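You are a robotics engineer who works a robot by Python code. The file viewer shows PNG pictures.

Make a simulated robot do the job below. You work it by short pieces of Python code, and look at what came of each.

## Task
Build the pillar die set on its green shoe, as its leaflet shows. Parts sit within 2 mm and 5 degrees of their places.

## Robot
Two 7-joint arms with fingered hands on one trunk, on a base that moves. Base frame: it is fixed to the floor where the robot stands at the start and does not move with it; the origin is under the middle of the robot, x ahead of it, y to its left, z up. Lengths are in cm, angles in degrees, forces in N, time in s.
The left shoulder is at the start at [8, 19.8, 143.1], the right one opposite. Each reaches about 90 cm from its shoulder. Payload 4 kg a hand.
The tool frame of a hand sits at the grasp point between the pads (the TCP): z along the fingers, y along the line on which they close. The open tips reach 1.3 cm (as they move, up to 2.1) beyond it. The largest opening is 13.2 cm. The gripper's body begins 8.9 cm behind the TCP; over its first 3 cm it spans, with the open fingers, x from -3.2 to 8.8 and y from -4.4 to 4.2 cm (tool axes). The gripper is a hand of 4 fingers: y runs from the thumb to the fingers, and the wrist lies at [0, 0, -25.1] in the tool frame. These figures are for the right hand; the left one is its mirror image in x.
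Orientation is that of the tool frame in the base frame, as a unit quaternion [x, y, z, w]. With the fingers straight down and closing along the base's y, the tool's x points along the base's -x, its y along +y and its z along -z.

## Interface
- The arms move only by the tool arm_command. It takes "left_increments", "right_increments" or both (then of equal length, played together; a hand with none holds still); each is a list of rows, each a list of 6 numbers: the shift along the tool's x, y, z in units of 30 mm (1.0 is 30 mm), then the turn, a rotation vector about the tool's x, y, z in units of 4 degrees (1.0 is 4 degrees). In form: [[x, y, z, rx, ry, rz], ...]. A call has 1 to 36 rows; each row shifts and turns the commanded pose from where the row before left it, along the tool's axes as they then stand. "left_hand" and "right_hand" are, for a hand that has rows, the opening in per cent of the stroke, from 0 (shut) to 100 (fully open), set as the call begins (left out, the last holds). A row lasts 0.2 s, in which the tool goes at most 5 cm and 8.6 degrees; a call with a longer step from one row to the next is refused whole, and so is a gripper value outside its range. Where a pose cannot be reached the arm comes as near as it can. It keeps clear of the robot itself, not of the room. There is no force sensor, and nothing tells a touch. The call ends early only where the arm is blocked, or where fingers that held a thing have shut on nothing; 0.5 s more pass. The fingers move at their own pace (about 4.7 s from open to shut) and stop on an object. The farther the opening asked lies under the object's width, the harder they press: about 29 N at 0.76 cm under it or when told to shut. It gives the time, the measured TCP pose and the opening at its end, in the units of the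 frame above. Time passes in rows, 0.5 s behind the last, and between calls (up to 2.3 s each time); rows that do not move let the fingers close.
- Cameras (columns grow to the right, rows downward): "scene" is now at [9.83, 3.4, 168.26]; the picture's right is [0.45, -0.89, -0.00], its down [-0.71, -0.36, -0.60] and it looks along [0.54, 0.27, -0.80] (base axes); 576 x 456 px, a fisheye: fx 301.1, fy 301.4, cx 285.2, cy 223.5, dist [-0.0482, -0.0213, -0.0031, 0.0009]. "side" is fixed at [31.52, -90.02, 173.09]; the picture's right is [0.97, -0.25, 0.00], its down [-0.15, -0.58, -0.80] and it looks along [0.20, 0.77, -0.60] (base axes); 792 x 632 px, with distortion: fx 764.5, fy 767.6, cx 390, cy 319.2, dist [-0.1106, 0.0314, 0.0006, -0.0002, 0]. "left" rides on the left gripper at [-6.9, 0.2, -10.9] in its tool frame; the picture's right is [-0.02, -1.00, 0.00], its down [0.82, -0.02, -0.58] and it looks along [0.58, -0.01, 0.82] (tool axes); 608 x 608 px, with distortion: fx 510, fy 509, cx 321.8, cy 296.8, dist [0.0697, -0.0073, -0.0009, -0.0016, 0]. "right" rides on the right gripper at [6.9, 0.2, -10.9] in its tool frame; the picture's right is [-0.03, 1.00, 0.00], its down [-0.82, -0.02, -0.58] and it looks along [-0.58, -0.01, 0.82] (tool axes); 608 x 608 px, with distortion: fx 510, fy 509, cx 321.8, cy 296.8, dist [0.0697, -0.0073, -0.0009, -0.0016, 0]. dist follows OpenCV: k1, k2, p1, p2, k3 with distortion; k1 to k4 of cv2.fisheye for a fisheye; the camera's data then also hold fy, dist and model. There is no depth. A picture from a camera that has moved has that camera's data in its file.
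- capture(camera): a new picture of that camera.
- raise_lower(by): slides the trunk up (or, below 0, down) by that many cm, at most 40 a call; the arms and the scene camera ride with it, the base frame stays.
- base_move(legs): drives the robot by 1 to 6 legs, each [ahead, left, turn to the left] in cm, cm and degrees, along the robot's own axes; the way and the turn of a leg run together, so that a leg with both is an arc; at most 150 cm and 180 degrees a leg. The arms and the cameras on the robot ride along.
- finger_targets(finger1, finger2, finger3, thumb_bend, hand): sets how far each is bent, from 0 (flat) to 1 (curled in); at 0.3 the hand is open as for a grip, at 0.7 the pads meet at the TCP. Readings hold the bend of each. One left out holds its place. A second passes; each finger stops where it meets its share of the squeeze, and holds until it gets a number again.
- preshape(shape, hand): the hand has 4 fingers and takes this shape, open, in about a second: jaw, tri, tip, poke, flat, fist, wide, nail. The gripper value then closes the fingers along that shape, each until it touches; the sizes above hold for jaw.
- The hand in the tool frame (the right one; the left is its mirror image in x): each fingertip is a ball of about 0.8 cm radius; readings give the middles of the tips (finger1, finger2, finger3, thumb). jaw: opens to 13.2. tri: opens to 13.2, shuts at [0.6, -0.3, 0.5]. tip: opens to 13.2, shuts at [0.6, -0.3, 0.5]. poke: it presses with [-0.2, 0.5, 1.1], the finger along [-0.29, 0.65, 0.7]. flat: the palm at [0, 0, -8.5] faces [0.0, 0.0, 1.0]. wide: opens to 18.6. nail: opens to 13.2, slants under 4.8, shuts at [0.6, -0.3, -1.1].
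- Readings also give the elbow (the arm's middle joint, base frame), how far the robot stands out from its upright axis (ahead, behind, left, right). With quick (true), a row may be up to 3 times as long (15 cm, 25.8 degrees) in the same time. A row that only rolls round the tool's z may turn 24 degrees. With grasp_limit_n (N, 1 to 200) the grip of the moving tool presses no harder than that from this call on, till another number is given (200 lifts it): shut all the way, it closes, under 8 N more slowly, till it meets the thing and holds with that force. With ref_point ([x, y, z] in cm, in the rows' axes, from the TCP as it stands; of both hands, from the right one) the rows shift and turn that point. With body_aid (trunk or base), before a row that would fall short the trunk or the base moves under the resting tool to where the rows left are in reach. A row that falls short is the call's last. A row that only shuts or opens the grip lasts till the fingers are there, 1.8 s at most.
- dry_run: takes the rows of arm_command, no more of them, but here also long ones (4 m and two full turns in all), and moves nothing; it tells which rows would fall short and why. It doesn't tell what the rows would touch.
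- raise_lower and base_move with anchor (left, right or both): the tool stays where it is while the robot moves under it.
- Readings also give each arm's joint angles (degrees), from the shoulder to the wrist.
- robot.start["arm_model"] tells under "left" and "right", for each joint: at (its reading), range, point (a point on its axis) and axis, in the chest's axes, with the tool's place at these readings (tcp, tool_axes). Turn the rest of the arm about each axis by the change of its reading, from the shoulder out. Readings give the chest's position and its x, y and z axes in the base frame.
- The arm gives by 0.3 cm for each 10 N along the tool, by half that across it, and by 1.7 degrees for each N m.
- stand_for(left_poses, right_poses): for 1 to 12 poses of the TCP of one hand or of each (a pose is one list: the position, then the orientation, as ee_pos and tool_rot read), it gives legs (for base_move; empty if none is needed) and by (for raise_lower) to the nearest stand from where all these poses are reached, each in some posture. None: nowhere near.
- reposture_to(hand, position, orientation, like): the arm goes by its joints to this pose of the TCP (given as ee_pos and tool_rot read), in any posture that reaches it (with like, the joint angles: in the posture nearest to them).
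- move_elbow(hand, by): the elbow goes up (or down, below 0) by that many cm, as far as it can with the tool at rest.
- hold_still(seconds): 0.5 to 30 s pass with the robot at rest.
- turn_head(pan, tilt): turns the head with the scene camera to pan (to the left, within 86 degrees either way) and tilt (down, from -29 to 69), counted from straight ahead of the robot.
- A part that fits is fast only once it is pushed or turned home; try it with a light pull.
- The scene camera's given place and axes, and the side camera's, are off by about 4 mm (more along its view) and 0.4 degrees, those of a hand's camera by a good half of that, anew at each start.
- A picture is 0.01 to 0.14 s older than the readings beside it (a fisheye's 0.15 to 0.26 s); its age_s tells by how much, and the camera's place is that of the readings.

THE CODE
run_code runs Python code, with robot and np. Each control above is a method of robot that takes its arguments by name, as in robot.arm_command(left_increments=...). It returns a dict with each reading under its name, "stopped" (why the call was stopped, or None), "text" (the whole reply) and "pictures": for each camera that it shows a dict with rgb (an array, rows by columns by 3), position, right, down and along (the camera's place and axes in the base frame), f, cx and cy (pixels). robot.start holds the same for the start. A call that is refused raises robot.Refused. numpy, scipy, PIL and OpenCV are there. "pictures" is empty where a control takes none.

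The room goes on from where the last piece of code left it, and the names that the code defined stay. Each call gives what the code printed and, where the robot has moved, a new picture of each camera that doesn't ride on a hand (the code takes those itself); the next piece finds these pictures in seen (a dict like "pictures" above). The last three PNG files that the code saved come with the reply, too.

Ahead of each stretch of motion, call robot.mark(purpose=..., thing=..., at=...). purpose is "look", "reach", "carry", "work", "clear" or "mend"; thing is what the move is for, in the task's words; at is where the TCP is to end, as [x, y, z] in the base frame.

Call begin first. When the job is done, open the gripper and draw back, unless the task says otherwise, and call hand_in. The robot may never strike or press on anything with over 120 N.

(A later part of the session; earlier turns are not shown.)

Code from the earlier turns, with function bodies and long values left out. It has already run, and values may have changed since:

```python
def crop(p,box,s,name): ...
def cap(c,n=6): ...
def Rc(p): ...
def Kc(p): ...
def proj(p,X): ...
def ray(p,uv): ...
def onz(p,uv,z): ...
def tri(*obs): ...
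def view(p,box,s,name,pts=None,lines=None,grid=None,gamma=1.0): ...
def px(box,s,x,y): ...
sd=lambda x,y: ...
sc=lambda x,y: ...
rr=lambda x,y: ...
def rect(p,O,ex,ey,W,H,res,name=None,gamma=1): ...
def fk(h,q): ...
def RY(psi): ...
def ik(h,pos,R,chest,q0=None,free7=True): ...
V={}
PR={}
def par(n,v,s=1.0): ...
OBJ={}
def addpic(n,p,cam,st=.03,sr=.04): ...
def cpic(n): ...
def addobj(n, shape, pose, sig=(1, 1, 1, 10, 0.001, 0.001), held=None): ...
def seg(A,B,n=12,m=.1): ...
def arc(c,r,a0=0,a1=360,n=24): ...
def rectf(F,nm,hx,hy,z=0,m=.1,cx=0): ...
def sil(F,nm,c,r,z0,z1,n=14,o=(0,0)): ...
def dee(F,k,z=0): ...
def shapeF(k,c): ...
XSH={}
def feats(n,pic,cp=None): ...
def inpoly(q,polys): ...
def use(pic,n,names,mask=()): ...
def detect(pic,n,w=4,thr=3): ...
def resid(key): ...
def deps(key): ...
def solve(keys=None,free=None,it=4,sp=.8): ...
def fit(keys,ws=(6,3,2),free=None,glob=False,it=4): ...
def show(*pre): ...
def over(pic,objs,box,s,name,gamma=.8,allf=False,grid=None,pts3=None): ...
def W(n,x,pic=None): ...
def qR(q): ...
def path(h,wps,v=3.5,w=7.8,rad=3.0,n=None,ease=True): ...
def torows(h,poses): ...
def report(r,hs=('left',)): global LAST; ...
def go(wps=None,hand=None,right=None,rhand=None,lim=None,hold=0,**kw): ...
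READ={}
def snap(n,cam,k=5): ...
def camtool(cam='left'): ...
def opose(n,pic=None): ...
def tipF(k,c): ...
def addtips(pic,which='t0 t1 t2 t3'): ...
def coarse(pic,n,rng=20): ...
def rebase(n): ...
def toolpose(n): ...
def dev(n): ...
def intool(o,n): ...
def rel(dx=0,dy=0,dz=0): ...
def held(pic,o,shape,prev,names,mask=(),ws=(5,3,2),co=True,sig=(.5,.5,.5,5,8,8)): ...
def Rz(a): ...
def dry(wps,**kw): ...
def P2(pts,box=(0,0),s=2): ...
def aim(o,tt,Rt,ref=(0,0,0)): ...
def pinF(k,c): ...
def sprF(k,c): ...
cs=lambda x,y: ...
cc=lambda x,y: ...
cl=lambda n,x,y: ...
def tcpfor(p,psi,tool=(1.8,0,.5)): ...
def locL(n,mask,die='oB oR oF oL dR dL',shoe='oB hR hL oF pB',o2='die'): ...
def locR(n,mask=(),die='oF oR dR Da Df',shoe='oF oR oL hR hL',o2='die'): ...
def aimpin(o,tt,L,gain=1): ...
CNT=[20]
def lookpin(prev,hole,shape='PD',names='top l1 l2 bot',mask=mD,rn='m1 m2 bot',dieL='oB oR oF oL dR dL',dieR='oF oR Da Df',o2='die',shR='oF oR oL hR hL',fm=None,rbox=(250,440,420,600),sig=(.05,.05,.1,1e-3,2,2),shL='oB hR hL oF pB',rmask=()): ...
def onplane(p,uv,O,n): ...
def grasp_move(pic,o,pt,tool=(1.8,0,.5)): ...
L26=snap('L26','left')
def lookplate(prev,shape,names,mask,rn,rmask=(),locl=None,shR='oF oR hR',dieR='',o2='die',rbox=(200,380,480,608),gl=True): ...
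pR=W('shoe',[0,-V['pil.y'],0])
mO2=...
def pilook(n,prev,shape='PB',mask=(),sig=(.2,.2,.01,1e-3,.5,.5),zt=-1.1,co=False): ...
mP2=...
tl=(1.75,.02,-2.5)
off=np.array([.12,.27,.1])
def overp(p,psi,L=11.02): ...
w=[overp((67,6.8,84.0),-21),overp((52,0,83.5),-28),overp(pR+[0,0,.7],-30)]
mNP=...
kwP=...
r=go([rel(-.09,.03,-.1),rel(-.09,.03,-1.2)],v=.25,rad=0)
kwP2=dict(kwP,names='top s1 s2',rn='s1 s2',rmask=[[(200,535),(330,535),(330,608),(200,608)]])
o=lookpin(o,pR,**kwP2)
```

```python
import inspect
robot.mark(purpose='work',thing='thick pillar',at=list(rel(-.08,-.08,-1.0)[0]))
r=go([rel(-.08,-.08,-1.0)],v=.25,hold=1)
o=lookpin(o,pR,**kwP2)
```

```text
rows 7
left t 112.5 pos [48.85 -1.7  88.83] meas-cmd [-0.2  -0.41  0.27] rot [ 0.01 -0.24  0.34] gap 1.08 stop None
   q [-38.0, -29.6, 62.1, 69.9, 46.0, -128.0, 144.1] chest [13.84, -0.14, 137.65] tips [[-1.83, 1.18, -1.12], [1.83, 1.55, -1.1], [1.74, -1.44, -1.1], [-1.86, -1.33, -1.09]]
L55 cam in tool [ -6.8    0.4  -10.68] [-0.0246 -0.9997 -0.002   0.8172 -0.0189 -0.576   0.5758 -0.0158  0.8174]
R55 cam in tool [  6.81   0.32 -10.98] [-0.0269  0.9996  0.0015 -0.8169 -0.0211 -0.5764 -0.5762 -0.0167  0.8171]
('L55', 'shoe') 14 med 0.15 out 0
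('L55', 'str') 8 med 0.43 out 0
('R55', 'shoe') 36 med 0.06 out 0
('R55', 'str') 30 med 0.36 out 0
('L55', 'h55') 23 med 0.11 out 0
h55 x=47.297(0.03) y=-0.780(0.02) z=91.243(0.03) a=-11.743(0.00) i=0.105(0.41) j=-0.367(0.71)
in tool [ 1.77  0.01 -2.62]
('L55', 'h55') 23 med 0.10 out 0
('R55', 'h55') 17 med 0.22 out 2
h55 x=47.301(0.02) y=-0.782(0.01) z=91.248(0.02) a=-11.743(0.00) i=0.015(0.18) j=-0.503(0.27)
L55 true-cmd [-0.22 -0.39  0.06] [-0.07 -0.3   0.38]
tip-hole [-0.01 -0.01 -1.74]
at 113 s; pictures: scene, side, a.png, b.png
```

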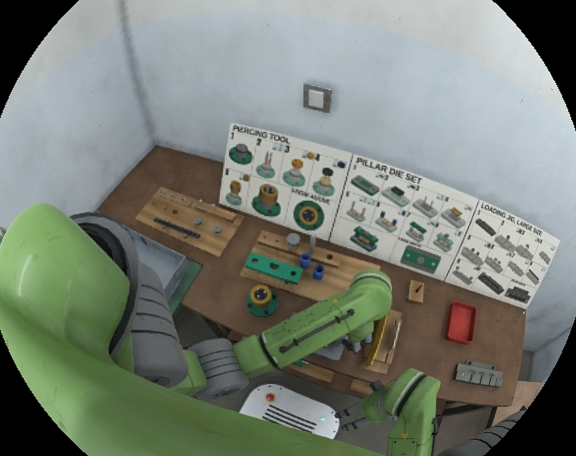

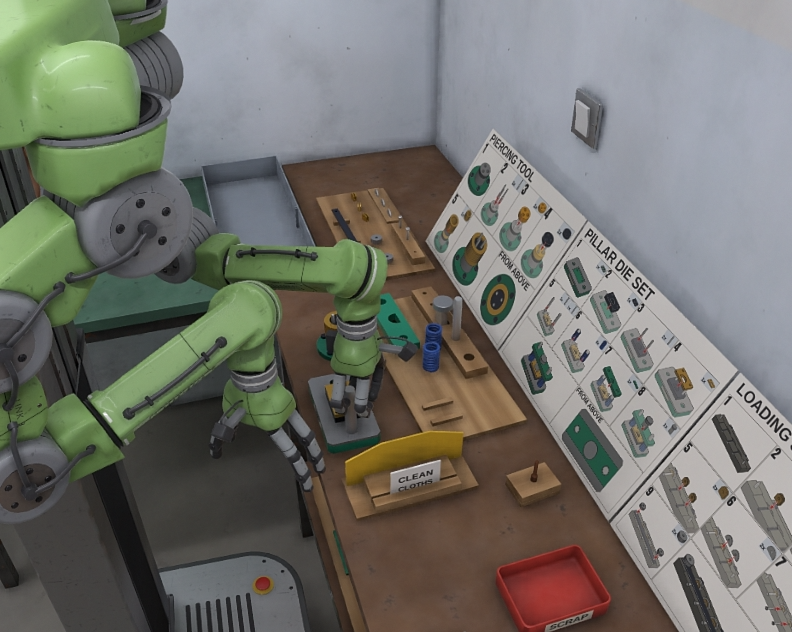

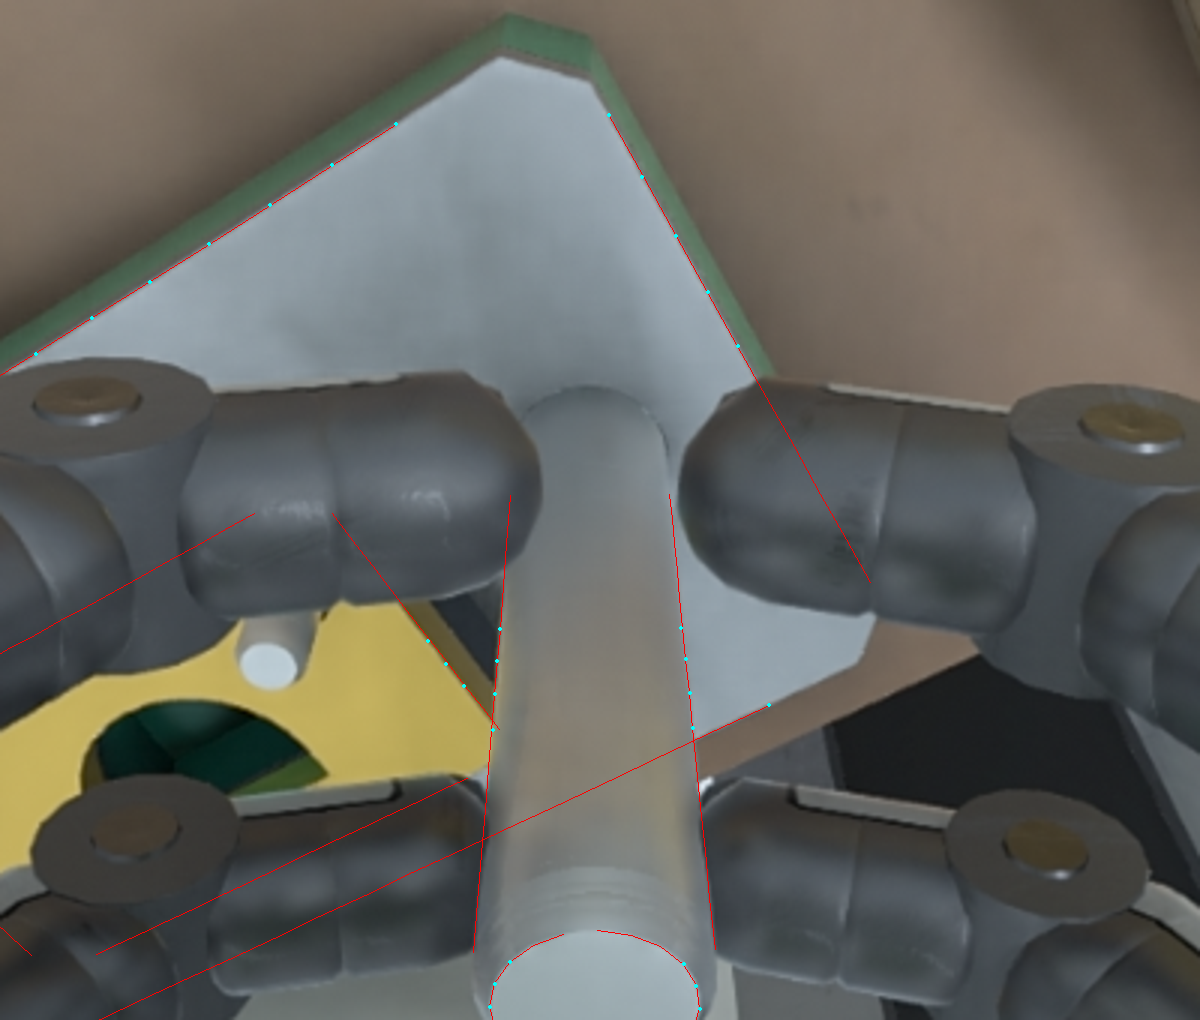

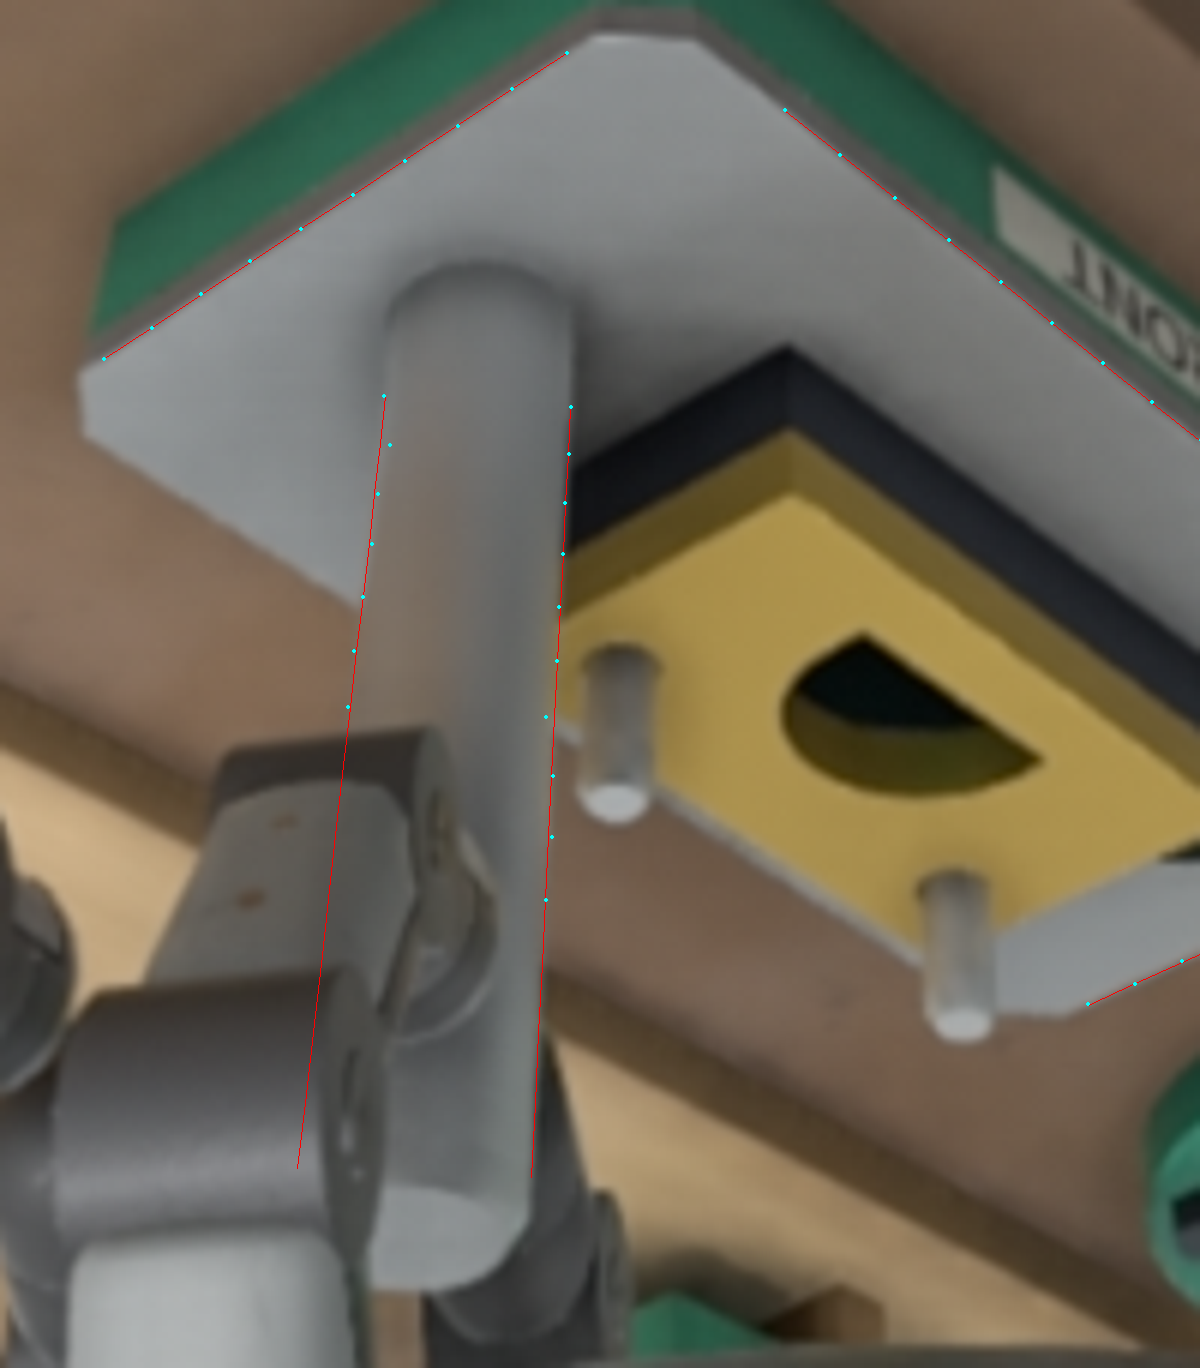

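```python
PICS=[k for k,v in globals().items() if isinstance(v,dict) and 'L55' in v]; print(PICS)
D=globals()[PICS[0]]
for n in list(D)[-24:]:
    p=D[n]
    if 'cmd' in p and n[0]=='L': print(n,p['cmd'][0],np.degrees(np.arctan2(-p['cmd'][1][1,0],-p['cmd'][1][0,0])).round(1))
show('pS'); print({k:round(v,3) for k,v in V.items() if k.split('.')[0] in('PS','PB','SP','TP')})
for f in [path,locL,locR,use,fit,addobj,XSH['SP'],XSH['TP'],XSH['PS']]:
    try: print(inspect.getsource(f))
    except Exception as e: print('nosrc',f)
print(mO2,mP2)
```

```text
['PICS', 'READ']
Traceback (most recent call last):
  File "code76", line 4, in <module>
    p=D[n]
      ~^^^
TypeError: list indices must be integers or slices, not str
at 113 s; pictures: none, as the robot has not moved
```

```python
import gc,os
c_=[d_ for d_ in gc.get_objects() if isinstance(d_,dict) and 'L55' in d_ and d_ is not READ and d_ is not globals()]
print(len(c_),[type(d_['L55']) for d_ in c_])
print(os.getcwd(),os.listdir('.'))
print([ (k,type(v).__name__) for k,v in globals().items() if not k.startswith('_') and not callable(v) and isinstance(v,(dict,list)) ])
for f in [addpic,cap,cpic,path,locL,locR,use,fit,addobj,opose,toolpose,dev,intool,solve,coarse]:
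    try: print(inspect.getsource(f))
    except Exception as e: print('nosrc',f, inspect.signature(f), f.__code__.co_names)
```

```text
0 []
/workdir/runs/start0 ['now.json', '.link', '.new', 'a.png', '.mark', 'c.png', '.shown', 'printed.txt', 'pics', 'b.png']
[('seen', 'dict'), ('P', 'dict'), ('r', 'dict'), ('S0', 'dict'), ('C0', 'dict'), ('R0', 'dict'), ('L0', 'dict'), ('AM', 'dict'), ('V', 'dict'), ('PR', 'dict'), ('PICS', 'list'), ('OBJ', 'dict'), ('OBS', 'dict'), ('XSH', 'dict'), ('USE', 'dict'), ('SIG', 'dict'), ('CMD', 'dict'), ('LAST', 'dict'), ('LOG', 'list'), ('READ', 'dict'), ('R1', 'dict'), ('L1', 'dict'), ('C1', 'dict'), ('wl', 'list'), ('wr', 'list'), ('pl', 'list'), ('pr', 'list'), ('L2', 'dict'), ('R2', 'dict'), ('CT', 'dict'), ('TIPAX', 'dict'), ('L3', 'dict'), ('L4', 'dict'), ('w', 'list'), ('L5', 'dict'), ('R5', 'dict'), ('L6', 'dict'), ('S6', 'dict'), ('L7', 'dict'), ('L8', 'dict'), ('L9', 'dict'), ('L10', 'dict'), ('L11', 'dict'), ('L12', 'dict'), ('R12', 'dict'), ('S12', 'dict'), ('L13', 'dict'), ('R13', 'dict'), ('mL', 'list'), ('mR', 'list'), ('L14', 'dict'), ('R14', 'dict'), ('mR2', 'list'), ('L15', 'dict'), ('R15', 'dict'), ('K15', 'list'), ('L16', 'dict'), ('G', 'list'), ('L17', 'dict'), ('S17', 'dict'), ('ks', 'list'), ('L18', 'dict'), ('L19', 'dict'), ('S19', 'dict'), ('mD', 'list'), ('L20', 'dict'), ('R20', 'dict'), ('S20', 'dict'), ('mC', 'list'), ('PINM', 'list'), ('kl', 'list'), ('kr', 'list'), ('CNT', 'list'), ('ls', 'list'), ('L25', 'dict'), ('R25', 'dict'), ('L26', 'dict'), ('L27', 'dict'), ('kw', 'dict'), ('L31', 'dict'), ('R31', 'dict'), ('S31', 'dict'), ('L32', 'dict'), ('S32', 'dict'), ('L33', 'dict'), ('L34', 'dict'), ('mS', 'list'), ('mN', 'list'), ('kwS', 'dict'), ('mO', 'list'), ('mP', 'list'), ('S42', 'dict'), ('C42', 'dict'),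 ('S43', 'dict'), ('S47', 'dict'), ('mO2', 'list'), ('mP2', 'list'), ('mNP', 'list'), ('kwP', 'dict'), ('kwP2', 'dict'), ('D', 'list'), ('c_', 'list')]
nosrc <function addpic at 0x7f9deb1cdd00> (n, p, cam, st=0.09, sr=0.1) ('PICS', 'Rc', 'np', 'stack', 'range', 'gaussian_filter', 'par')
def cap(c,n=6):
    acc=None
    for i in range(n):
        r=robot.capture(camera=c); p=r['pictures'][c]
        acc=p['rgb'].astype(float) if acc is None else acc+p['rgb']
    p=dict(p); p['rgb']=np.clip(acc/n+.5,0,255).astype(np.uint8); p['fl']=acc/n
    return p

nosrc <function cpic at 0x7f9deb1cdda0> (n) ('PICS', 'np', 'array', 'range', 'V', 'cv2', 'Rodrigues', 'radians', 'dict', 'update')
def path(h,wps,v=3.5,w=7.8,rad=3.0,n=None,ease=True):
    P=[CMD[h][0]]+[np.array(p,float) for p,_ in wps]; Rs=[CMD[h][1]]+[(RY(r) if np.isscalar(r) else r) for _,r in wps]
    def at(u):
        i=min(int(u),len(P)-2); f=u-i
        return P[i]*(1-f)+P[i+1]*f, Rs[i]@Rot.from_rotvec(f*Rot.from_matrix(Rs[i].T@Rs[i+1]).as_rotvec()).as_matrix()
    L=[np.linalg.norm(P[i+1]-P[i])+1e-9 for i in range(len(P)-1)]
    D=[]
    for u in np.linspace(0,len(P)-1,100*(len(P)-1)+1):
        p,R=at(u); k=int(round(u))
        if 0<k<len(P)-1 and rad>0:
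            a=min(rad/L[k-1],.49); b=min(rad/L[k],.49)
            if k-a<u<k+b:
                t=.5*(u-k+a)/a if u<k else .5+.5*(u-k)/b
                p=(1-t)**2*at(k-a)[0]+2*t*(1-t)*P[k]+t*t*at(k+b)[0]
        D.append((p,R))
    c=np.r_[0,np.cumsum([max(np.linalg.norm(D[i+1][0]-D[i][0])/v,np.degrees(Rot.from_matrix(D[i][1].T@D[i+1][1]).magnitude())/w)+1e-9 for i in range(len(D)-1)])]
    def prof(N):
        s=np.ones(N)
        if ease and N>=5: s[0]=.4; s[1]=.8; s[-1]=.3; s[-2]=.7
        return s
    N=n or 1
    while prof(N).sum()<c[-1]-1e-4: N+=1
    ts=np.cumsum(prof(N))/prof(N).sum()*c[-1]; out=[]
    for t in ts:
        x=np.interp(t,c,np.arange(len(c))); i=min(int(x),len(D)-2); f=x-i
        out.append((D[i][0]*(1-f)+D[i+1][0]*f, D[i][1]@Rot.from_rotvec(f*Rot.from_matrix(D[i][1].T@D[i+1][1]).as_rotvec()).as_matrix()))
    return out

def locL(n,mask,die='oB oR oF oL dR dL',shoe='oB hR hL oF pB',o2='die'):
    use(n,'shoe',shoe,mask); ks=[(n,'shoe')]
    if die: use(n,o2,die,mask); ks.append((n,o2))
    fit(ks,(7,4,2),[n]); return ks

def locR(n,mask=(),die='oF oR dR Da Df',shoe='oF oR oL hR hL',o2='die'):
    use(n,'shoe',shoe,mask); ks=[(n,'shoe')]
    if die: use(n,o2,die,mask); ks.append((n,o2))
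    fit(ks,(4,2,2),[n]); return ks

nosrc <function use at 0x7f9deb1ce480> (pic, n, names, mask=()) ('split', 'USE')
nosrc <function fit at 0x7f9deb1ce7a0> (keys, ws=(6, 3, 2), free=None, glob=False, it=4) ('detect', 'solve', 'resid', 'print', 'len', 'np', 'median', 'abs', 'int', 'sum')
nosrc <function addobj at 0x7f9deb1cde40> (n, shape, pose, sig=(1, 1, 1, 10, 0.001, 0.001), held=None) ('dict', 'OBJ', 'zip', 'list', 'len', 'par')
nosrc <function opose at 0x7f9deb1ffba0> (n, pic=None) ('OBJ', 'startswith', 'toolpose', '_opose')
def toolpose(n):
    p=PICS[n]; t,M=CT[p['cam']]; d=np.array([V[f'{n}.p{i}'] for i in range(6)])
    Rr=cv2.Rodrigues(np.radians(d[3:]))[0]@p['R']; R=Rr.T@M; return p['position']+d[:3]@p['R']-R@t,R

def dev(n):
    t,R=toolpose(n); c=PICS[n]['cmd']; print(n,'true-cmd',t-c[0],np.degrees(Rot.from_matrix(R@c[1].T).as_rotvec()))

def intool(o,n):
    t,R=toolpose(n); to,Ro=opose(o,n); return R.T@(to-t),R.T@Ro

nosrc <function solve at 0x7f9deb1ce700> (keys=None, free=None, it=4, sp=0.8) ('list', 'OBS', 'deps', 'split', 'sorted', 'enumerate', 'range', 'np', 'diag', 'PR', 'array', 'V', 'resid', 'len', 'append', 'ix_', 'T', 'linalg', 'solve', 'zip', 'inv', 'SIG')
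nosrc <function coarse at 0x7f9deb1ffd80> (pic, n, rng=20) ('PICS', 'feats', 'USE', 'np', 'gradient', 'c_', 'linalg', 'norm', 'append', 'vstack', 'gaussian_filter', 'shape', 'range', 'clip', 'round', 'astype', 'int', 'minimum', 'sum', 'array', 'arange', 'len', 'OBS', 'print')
at 113 s; pictures: none, as the robot has not moved
```

```python
import dis
print(sorted(os.listdir('pics'))[-10:],len(os.listdir('pics')))
Vs=dict(V); PRs=dict(PR)
PICS={}
for k,v in list(globals().items()):
    if isinstance(v,dict) and 'rgb' in v and 'cam' in v: PICS[k]=v
print(list(PICS)); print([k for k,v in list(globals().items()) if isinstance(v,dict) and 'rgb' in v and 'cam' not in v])
print(list(L26.keys()))
print({k:v for k,v in OBJ.items() if k in('h55','h54','pS','tp0','str','shoe','die','dwL','dwR')}); print(list(OBJ))
print([ (k,np.round(v['left_ee_pos'],1).tolist(),round(float(np.degrees(np.arctan2(-qR(v['left_tool_rot'])[1,0],-qR(v['left_tool_rot'])[0,0]))))) for k,v in READ.items() if k[0]=='L'])
show('pS'); print({k:round(v,3) for k,v in V.items() if k.split('.')[0] in('PS','PB','SP','TP')})
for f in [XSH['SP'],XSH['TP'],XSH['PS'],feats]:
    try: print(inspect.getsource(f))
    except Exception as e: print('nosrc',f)
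print(mO2,mP2)
dis.dis(opose)
```

```text
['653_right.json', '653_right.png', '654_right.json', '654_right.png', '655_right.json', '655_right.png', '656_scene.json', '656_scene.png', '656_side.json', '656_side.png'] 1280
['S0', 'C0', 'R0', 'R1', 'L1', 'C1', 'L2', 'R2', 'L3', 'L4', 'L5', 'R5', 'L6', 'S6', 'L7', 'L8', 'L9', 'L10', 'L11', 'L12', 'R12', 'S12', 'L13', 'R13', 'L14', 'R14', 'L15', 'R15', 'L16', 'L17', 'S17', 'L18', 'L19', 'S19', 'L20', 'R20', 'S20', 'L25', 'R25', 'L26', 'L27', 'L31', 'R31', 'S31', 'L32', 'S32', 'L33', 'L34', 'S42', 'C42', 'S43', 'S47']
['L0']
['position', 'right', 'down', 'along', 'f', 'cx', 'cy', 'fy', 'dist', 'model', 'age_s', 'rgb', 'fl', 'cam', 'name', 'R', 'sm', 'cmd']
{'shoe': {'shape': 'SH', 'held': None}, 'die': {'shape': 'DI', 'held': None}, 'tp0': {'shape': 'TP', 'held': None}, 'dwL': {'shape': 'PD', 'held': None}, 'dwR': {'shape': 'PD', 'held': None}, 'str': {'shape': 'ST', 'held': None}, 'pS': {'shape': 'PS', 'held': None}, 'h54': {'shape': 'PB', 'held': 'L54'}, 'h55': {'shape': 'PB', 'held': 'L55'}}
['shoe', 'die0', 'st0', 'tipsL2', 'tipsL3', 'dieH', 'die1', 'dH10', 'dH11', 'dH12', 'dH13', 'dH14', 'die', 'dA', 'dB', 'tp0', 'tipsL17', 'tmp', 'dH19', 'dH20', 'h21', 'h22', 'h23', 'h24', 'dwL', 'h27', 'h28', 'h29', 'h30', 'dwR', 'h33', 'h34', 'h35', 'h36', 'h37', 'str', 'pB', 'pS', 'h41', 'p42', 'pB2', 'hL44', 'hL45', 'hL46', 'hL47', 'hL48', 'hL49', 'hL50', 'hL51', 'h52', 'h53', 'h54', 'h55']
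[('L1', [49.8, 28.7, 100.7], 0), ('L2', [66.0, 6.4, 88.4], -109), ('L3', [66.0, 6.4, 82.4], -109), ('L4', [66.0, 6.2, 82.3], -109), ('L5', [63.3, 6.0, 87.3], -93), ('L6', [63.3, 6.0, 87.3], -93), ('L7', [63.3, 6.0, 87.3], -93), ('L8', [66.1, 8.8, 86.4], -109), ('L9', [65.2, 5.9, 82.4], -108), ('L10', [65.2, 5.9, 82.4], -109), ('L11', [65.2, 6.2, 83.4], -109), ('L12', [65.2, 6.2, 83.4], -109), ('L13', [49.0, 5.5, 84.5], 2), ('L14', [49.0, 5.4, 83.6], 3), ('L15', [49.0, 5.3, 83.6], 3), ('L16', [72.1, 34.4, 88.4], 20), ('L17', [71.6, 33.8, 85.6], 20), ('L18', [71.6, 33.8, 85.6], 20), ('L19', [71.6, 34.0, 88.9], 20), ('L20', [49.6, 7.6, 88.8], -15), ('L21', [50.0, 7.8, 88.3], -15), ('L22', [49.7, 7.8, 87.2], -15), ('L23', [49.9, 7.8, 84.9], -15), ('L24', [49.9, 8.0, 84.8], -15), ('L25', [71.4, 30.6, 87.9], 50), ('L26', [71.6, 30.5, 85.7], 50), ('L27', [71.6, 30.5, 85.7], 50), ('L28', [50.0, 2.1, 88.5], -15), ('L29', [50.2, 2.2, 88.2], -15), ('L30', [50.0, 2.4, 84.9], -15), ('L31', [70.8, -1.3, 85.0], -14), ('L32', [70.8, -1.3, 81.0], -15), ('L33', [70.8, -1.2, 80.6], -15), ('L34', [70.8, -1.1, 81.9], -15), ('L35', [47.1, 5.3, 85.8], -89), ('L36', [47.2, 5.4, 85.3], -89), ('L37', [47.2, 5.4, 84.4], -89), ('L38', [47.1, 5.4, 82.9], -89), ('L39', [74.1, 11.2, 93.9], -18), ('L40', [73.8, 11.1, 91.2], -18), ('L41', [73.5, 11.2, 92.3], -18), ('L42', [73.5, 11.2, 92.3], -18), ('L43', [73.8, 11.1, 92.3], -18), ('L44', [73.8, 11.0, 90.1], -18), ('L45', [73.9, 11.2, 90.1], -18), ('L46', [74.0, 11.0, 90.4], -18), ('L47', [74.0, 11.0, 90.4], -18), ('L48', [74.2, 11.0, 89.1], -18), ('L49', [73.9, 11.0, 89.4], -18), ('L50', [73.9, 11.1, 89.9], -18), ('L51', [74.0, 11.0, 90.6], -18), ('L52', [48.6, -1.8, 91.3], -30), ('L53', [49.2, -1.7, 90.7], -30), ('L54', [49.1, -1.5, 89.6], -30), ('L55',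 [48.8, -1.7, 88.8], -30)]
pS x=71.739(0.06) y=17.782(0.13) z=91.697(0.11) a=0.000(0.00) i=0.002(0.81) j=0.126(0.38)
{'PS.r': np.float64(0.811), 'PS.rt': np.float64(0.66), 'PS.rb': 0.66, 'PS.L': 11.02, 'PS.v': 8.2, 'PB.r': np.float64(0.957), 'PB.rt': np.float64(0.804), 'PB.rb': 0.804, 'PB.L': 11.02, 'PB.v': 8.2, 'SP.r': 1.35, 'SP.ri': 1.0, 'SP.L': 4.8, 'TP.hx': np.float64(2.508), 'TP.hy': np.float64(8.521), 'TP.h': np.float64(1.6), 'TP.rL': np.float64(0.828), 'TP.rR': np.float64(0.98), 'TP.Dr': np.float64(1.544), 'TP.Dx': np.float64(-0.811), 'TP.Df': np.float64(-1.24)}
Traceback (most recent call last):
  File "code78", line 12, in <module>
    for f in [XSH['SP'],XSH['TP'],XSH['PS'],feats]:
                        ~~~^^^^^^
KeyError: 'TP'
at 113 s; pictures: none, as the robot has not moved
```

```python
pv={k:V[k] for k in V if k.startswith('L55.') or k.startswith('R55.')}
snap('L55','left'); snap('R55','right'); V.update(pv)
o=lookpin('h55',pR,**kwP2)
print(list(XSH))
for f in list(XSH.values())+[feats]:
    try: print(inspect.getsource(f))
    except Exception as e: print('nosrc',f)
print(mO2,mP2)
over('L56',[o,'shoe'],(0,0,608,608),2,'a.png'); over('R56',[o,'shoe'],(0,0,608,608),2,'b.png',allf=True)
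```

```text
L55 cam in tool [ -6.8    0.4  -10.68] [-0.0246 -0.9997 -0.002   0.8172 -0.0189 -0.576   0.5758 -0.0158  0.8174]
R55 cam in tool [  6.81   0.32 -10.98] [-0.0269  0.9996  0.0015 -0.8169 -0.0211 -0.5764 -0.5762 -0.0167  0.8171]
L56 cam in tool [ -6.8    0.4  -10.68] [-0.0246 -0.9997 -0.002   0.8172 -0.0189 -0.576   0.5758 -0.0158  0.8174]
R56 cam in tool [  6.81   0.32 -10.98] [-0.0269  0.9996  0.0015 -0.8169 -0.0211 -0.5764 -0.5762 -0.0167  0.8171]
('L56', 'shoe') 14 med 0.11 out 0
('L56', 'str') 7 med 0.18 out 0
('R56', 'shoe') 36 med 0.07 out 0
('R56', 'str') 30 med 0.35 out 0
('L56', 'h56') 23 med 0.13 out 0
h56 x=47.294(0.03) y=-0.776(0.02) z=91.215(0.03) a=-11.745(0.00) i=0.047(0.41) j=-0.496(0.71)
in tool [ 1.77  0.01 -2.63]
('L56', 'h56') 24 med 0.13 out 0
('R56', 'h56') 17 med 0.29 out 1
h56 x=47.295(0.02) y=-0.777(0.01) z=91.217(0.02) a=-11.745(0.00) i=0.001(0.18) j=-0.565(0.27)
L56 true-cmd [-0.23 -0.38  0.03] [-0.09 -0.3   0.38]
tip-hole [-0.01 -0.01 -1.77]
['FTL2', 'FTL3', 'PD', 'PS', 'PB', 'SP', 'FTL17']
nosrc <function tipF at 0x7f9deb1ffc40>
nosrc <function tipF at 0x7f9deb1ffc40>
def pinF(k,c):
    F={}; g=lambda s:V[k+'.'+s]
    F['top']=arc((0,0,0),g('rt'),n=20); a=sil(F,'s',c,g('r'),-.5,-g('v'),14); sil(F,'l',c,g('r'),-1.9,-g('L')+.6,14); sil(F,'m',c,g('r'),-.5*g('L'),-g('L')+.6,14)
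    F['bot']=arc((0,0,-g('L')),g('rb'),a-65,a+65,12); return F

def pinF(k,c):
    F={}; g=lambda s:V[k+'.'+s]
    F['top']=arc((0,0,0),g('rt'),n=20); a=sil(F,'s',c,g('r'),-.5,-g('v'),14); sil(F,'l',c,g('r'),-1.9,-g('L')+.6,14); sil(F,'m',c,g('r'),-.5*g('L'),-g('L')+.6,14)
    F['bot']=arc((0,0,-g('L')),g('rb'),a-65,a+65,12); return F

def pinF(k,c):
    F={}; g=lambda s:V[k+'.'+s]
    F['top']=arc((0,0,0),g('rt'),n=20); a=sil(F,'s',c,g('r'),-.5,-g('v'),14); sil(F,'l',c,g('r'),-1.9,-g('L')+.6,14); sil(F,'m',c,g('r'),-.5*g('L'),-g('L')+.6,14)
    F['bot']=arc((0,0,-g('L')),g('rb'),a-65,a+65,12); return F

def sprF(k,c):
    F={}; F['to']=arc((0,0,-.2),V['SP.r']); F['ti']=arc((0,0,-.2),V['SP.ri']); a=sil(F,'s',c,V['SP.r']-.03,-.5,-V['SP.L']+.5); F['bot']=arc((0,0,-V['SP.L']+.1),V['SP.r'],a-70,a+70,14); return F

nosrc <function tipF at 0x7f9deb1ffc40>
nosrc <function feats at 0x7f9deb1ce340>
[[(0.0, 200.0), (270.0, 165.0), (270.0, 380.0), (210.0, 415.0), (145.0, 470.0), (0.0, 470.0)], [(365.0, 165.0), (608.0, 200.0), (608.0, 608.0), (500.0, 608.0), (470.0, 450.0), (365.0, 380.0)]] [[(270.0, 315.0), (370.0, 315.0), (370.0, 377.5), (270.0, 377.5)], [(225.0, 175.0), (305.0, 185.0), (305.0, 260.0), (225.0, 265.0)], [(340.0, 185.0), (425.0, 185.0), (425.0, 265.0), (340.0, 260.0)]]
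at 113 s; pictures: a.png, b.png
```

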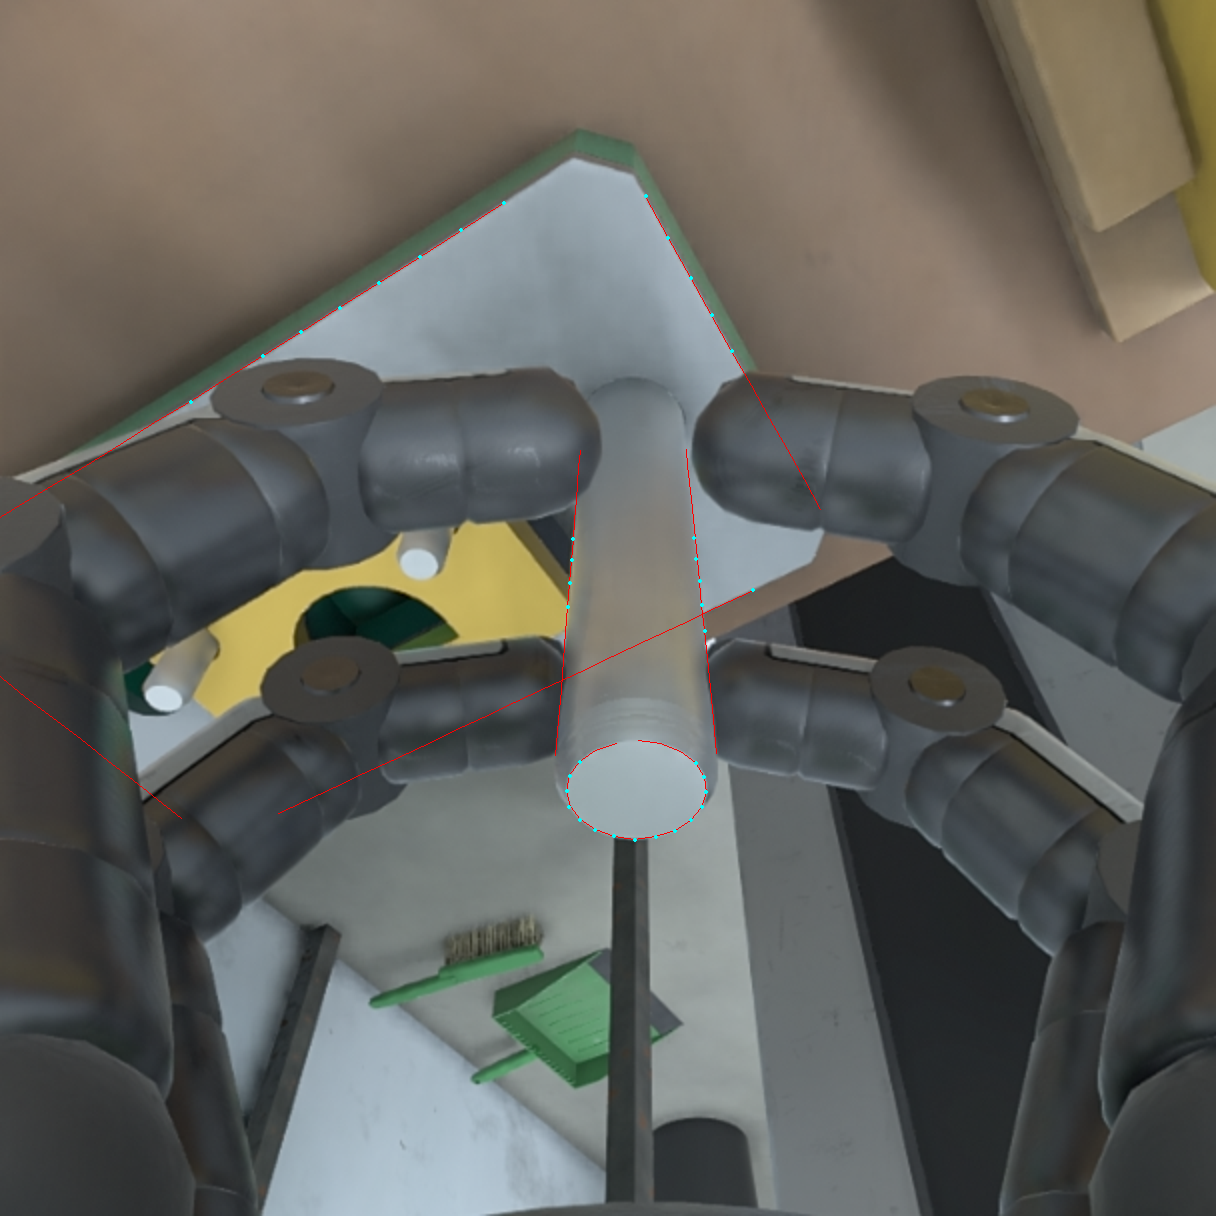

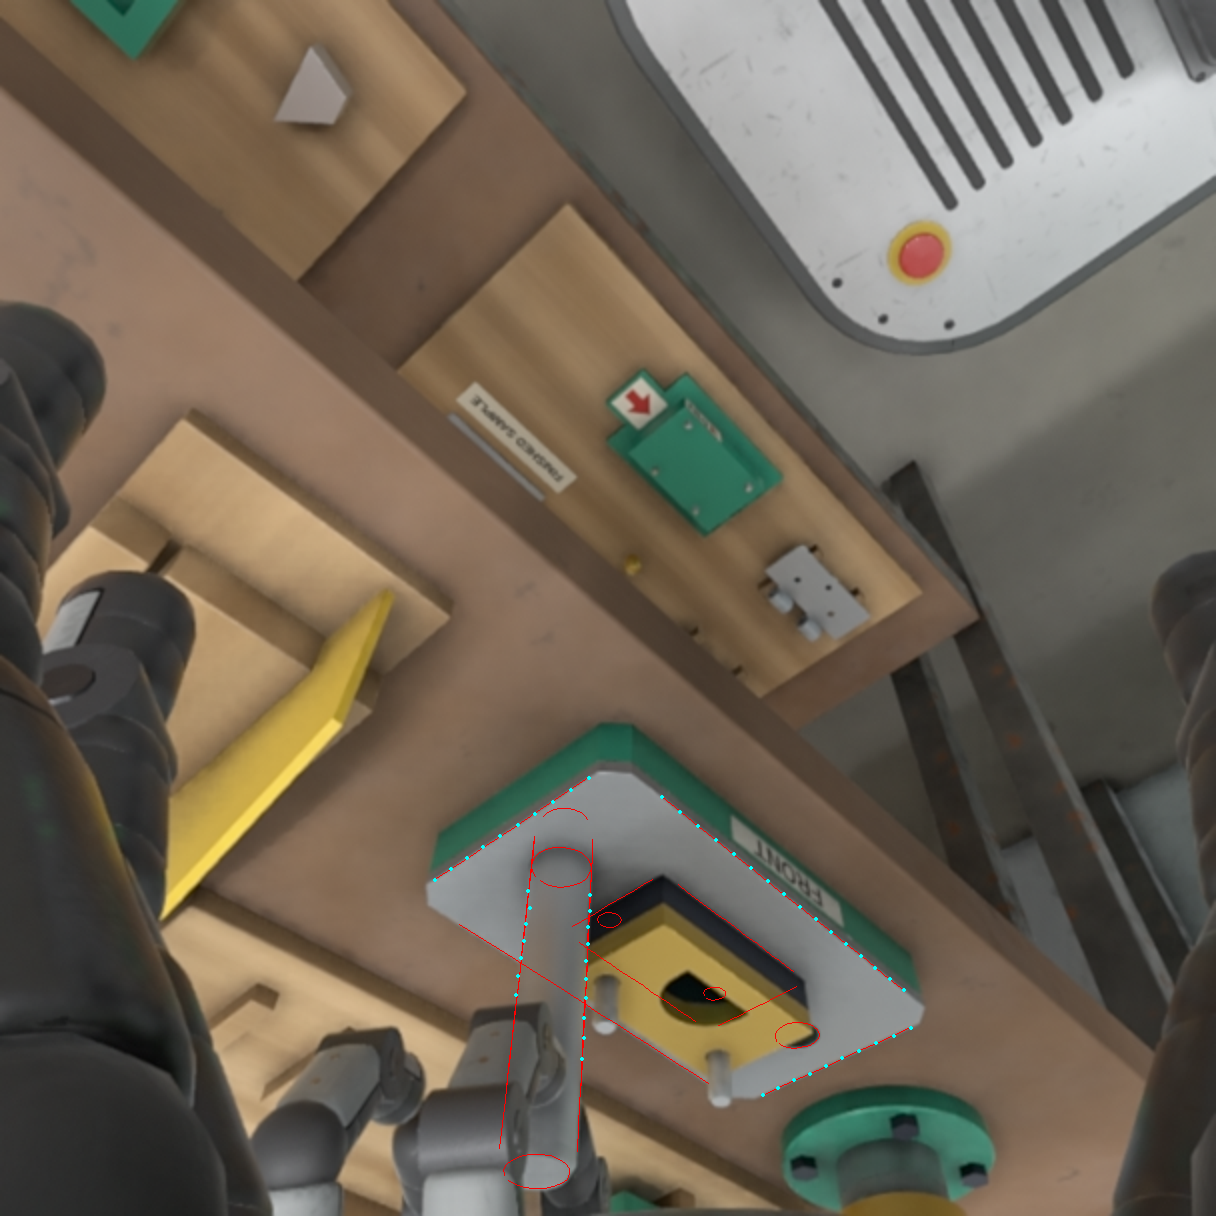

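```python
addobj('plR','PB',[pR[0]-.05,pR[1],91.22,0,0,0],sig=(.1,.1,.03,1e-3,.6,.6))
robot.mark(purpose='clear',thing='thick pillar',at=list(rel(0,0,5)[0]))
r=go([],hand=22)
tgt=tcpfor([71.74,17.78,91.8],-30,(1.8,0,0.6))+np.array([.05,.3,.1])
robot.mark(purpose='reach',thing='thin pillar',at=list(tgt-[0,0,3.2]))
r=go([rel(0,0,6),(tgt+[0,0,3],-30),(tgt,-30)],rad=2)
snap('L57','left'); CNT[0]=57
over('L57',['pS','tp0','shoe','plR'],(0,0,608,608),2,'a.png',allf=True)
```

```text
rows 1
left t 114.0 pos [48.91 -1.6  88.59] meas-cmd [-0.14 -0.31  0.03] rot [-0.1  -0.21  0.34] gap 2.43 stop None
   q [-38.1, -29.5, 61.9, 69.8, 45.8, -127.7, 144.0] chest [13.87, -0.13, 137.64] tips [[-1.84, 2.25, -1.1], [1.78, 1.6, -1.37], [1.83, -1.56, -1.4], [-1.78, -2.29, -1.07]]
rows 13
left t 117.1 pos [73.36 16.87 92.57] meas-cmd [ 0.01 -0.31  0.07] rot [0.   0.   0.23] gap 2.81 stop None
   q [-3.1, 15.8, 43.0, 41.4, 43.6, -124.7, 107.1] chest [14.0, -0.08, 137.62] tips [[-1.84, 2.25, -1.1], [1.79, 2.22, -1.12], [1.8, -2.16, -1.09], [-1.78, -2.29, -1.07]]
L57 cam in tool [ -6.88   0.12 -10.83] [-0.0273 -0.9996  0.0019  0.8151 -0.0234 -0.5788  0.5786 -0.0143  0.8155]
at 117 s; pictures: scene, side, a.png
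```

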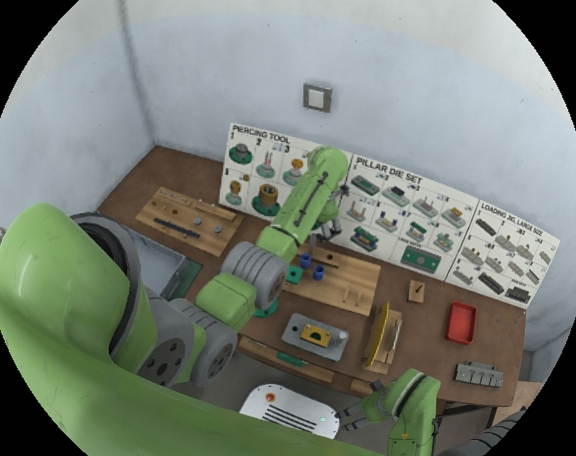

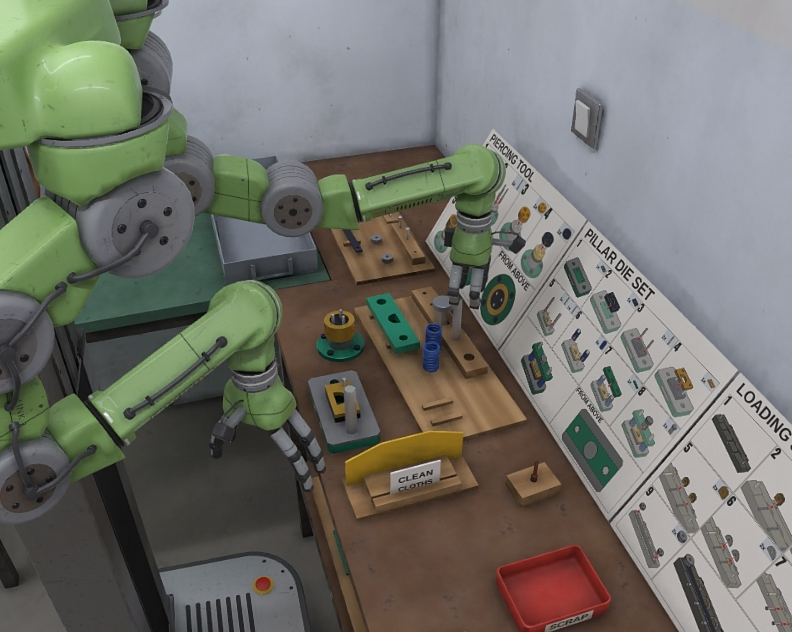

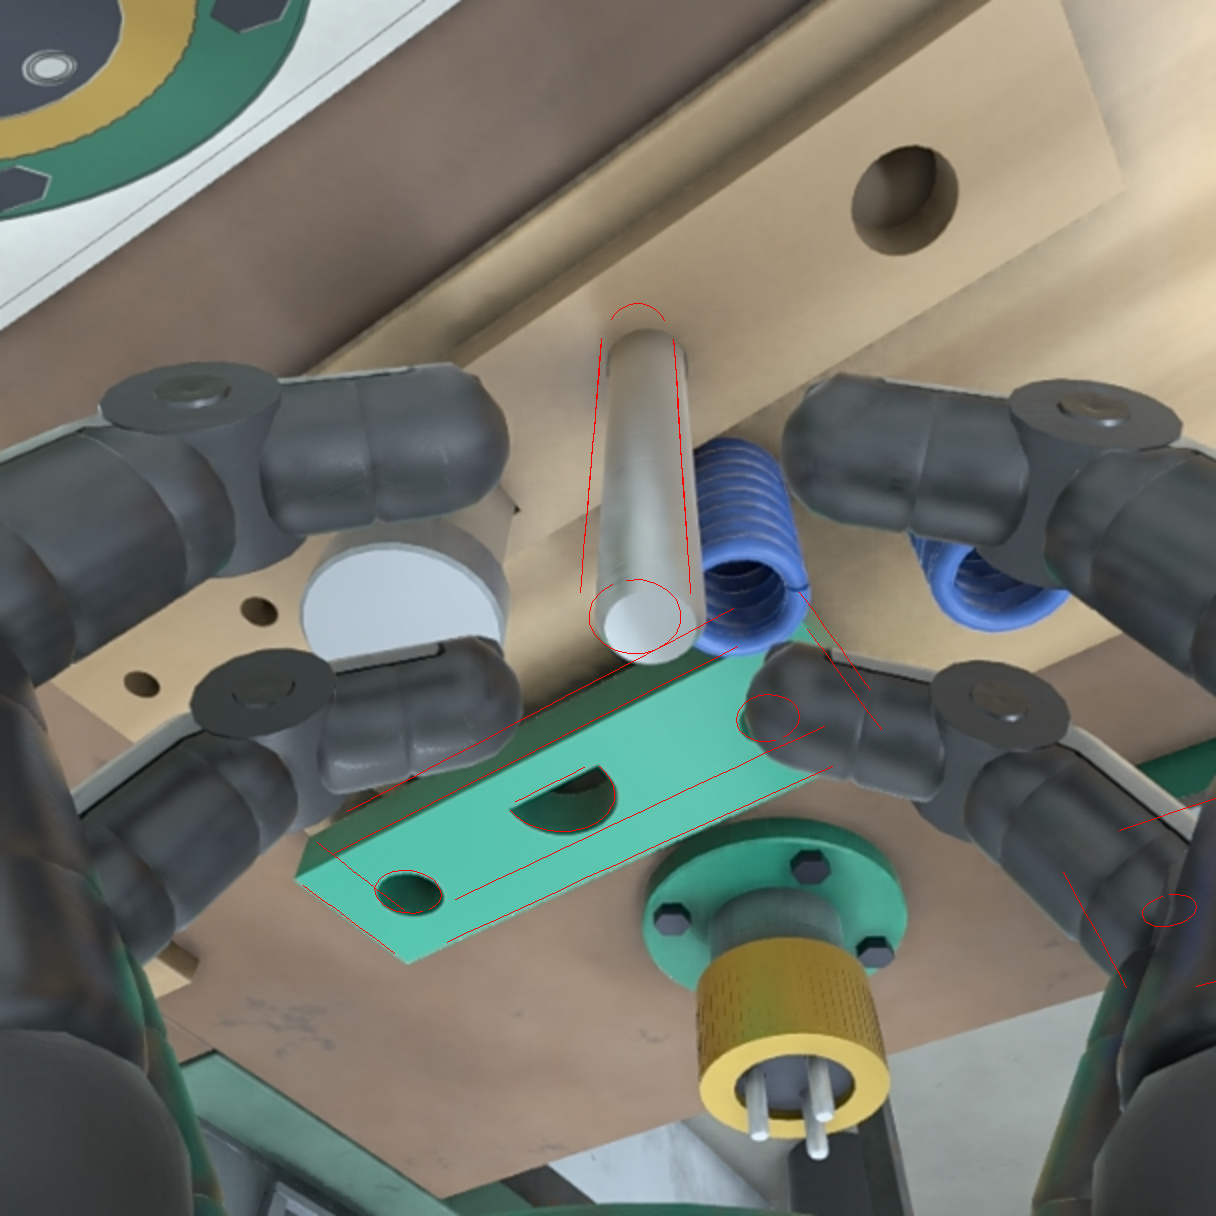

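```python
h2=lambda L:[(x/2,y/2) for x,y in L]
mF22=[h2([(0,440),(100,380),(150,350),(480,355),(520,440),(480,525),(280,560),(150,620),(70,680),(90,800),(180,730),(190,660),(260,640),(490,625),(530,700),(490,770),(330,830),(180,940),(210,1216),(0,1216)]),
      h2([(775,440),(820,365),(1130,372),(1216,440),(1216,1216),(1030,1216),(1090,970),(900,810),(740,760),(735,690),(780,635),(1040,655),(1090,740),(1200,810),(1216,720),(1130,630),(1000,560),(820,530)])]
use('L57','tp0','oB oR hR Da Df oF',mF22+[h2([(580,400),(820,400),(820,680),(580,680)])]); fit([('L57','tp0')],(5,3,2),['L57']); dev('L57')
addobj('pS2','PS',[71.65,17.6,91.75,0,0,0],sig=(.3,.3,.1,1e-3,1,1)); use('L57','pS2','top s1 s2',mF22); coarse('L57','pS2'); solve([('L57','pS2')],['pS2']); fit([('L57','pS2')],(7,4,2),['pS2']); show('pS2')
print('in tool',intool('pS2','L57')[0])
over('L57',['pS2','tp0'],(230,140,430,380),5,'a.png')
snap('R57','right'); locR('R57',(),'Da Df oF oR','oF oR oL','str'); use('R57','plR','top s1 s2'); fit([('R57','plR')],(4,3,2),['plR']); show('plR')
over('R57',['plR','shoe'],(200,380,480,608),4,'b.png')
```

```text
('L57', 'tp0') 93 med 0.15 out 0
L57 true-cmd [ 0.03 -0.29 -0.07] [ 0.23 -0.06  0.4 ]
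shift L57 pS2 [-1  2]
('L57', 'pS2') 46 med 0.15 out 3
pS2 x=71.605(0.04) y=17.685(0.02) z=91.731(0.06) a=0.000(0.00) i=0.130(0.28) j=0.342(0.55)
in tool [ 1.93 -0.19  0.7 ]
R57 cam in tool [  6.83   0.33 -10.99] [-0.0268  0.9996  0.0021 -0.8162 -0.0207 -0.5775 -0.5772 -0.0172  0.8164]
('R57', 'shoe') 36 med 0.13 out 0
('R57', 'str') 54 med 0.27 out 0
('R57', 'plR') 47 med 0.19 out 5
plR x=47.447(0.04) y=-0.754(0.04) z=91.238(0.02) a=0.000(0.00) i=0.141(0.39) j=-0.124(0.38)
at 117 s; pictures: a.png, b.png
```

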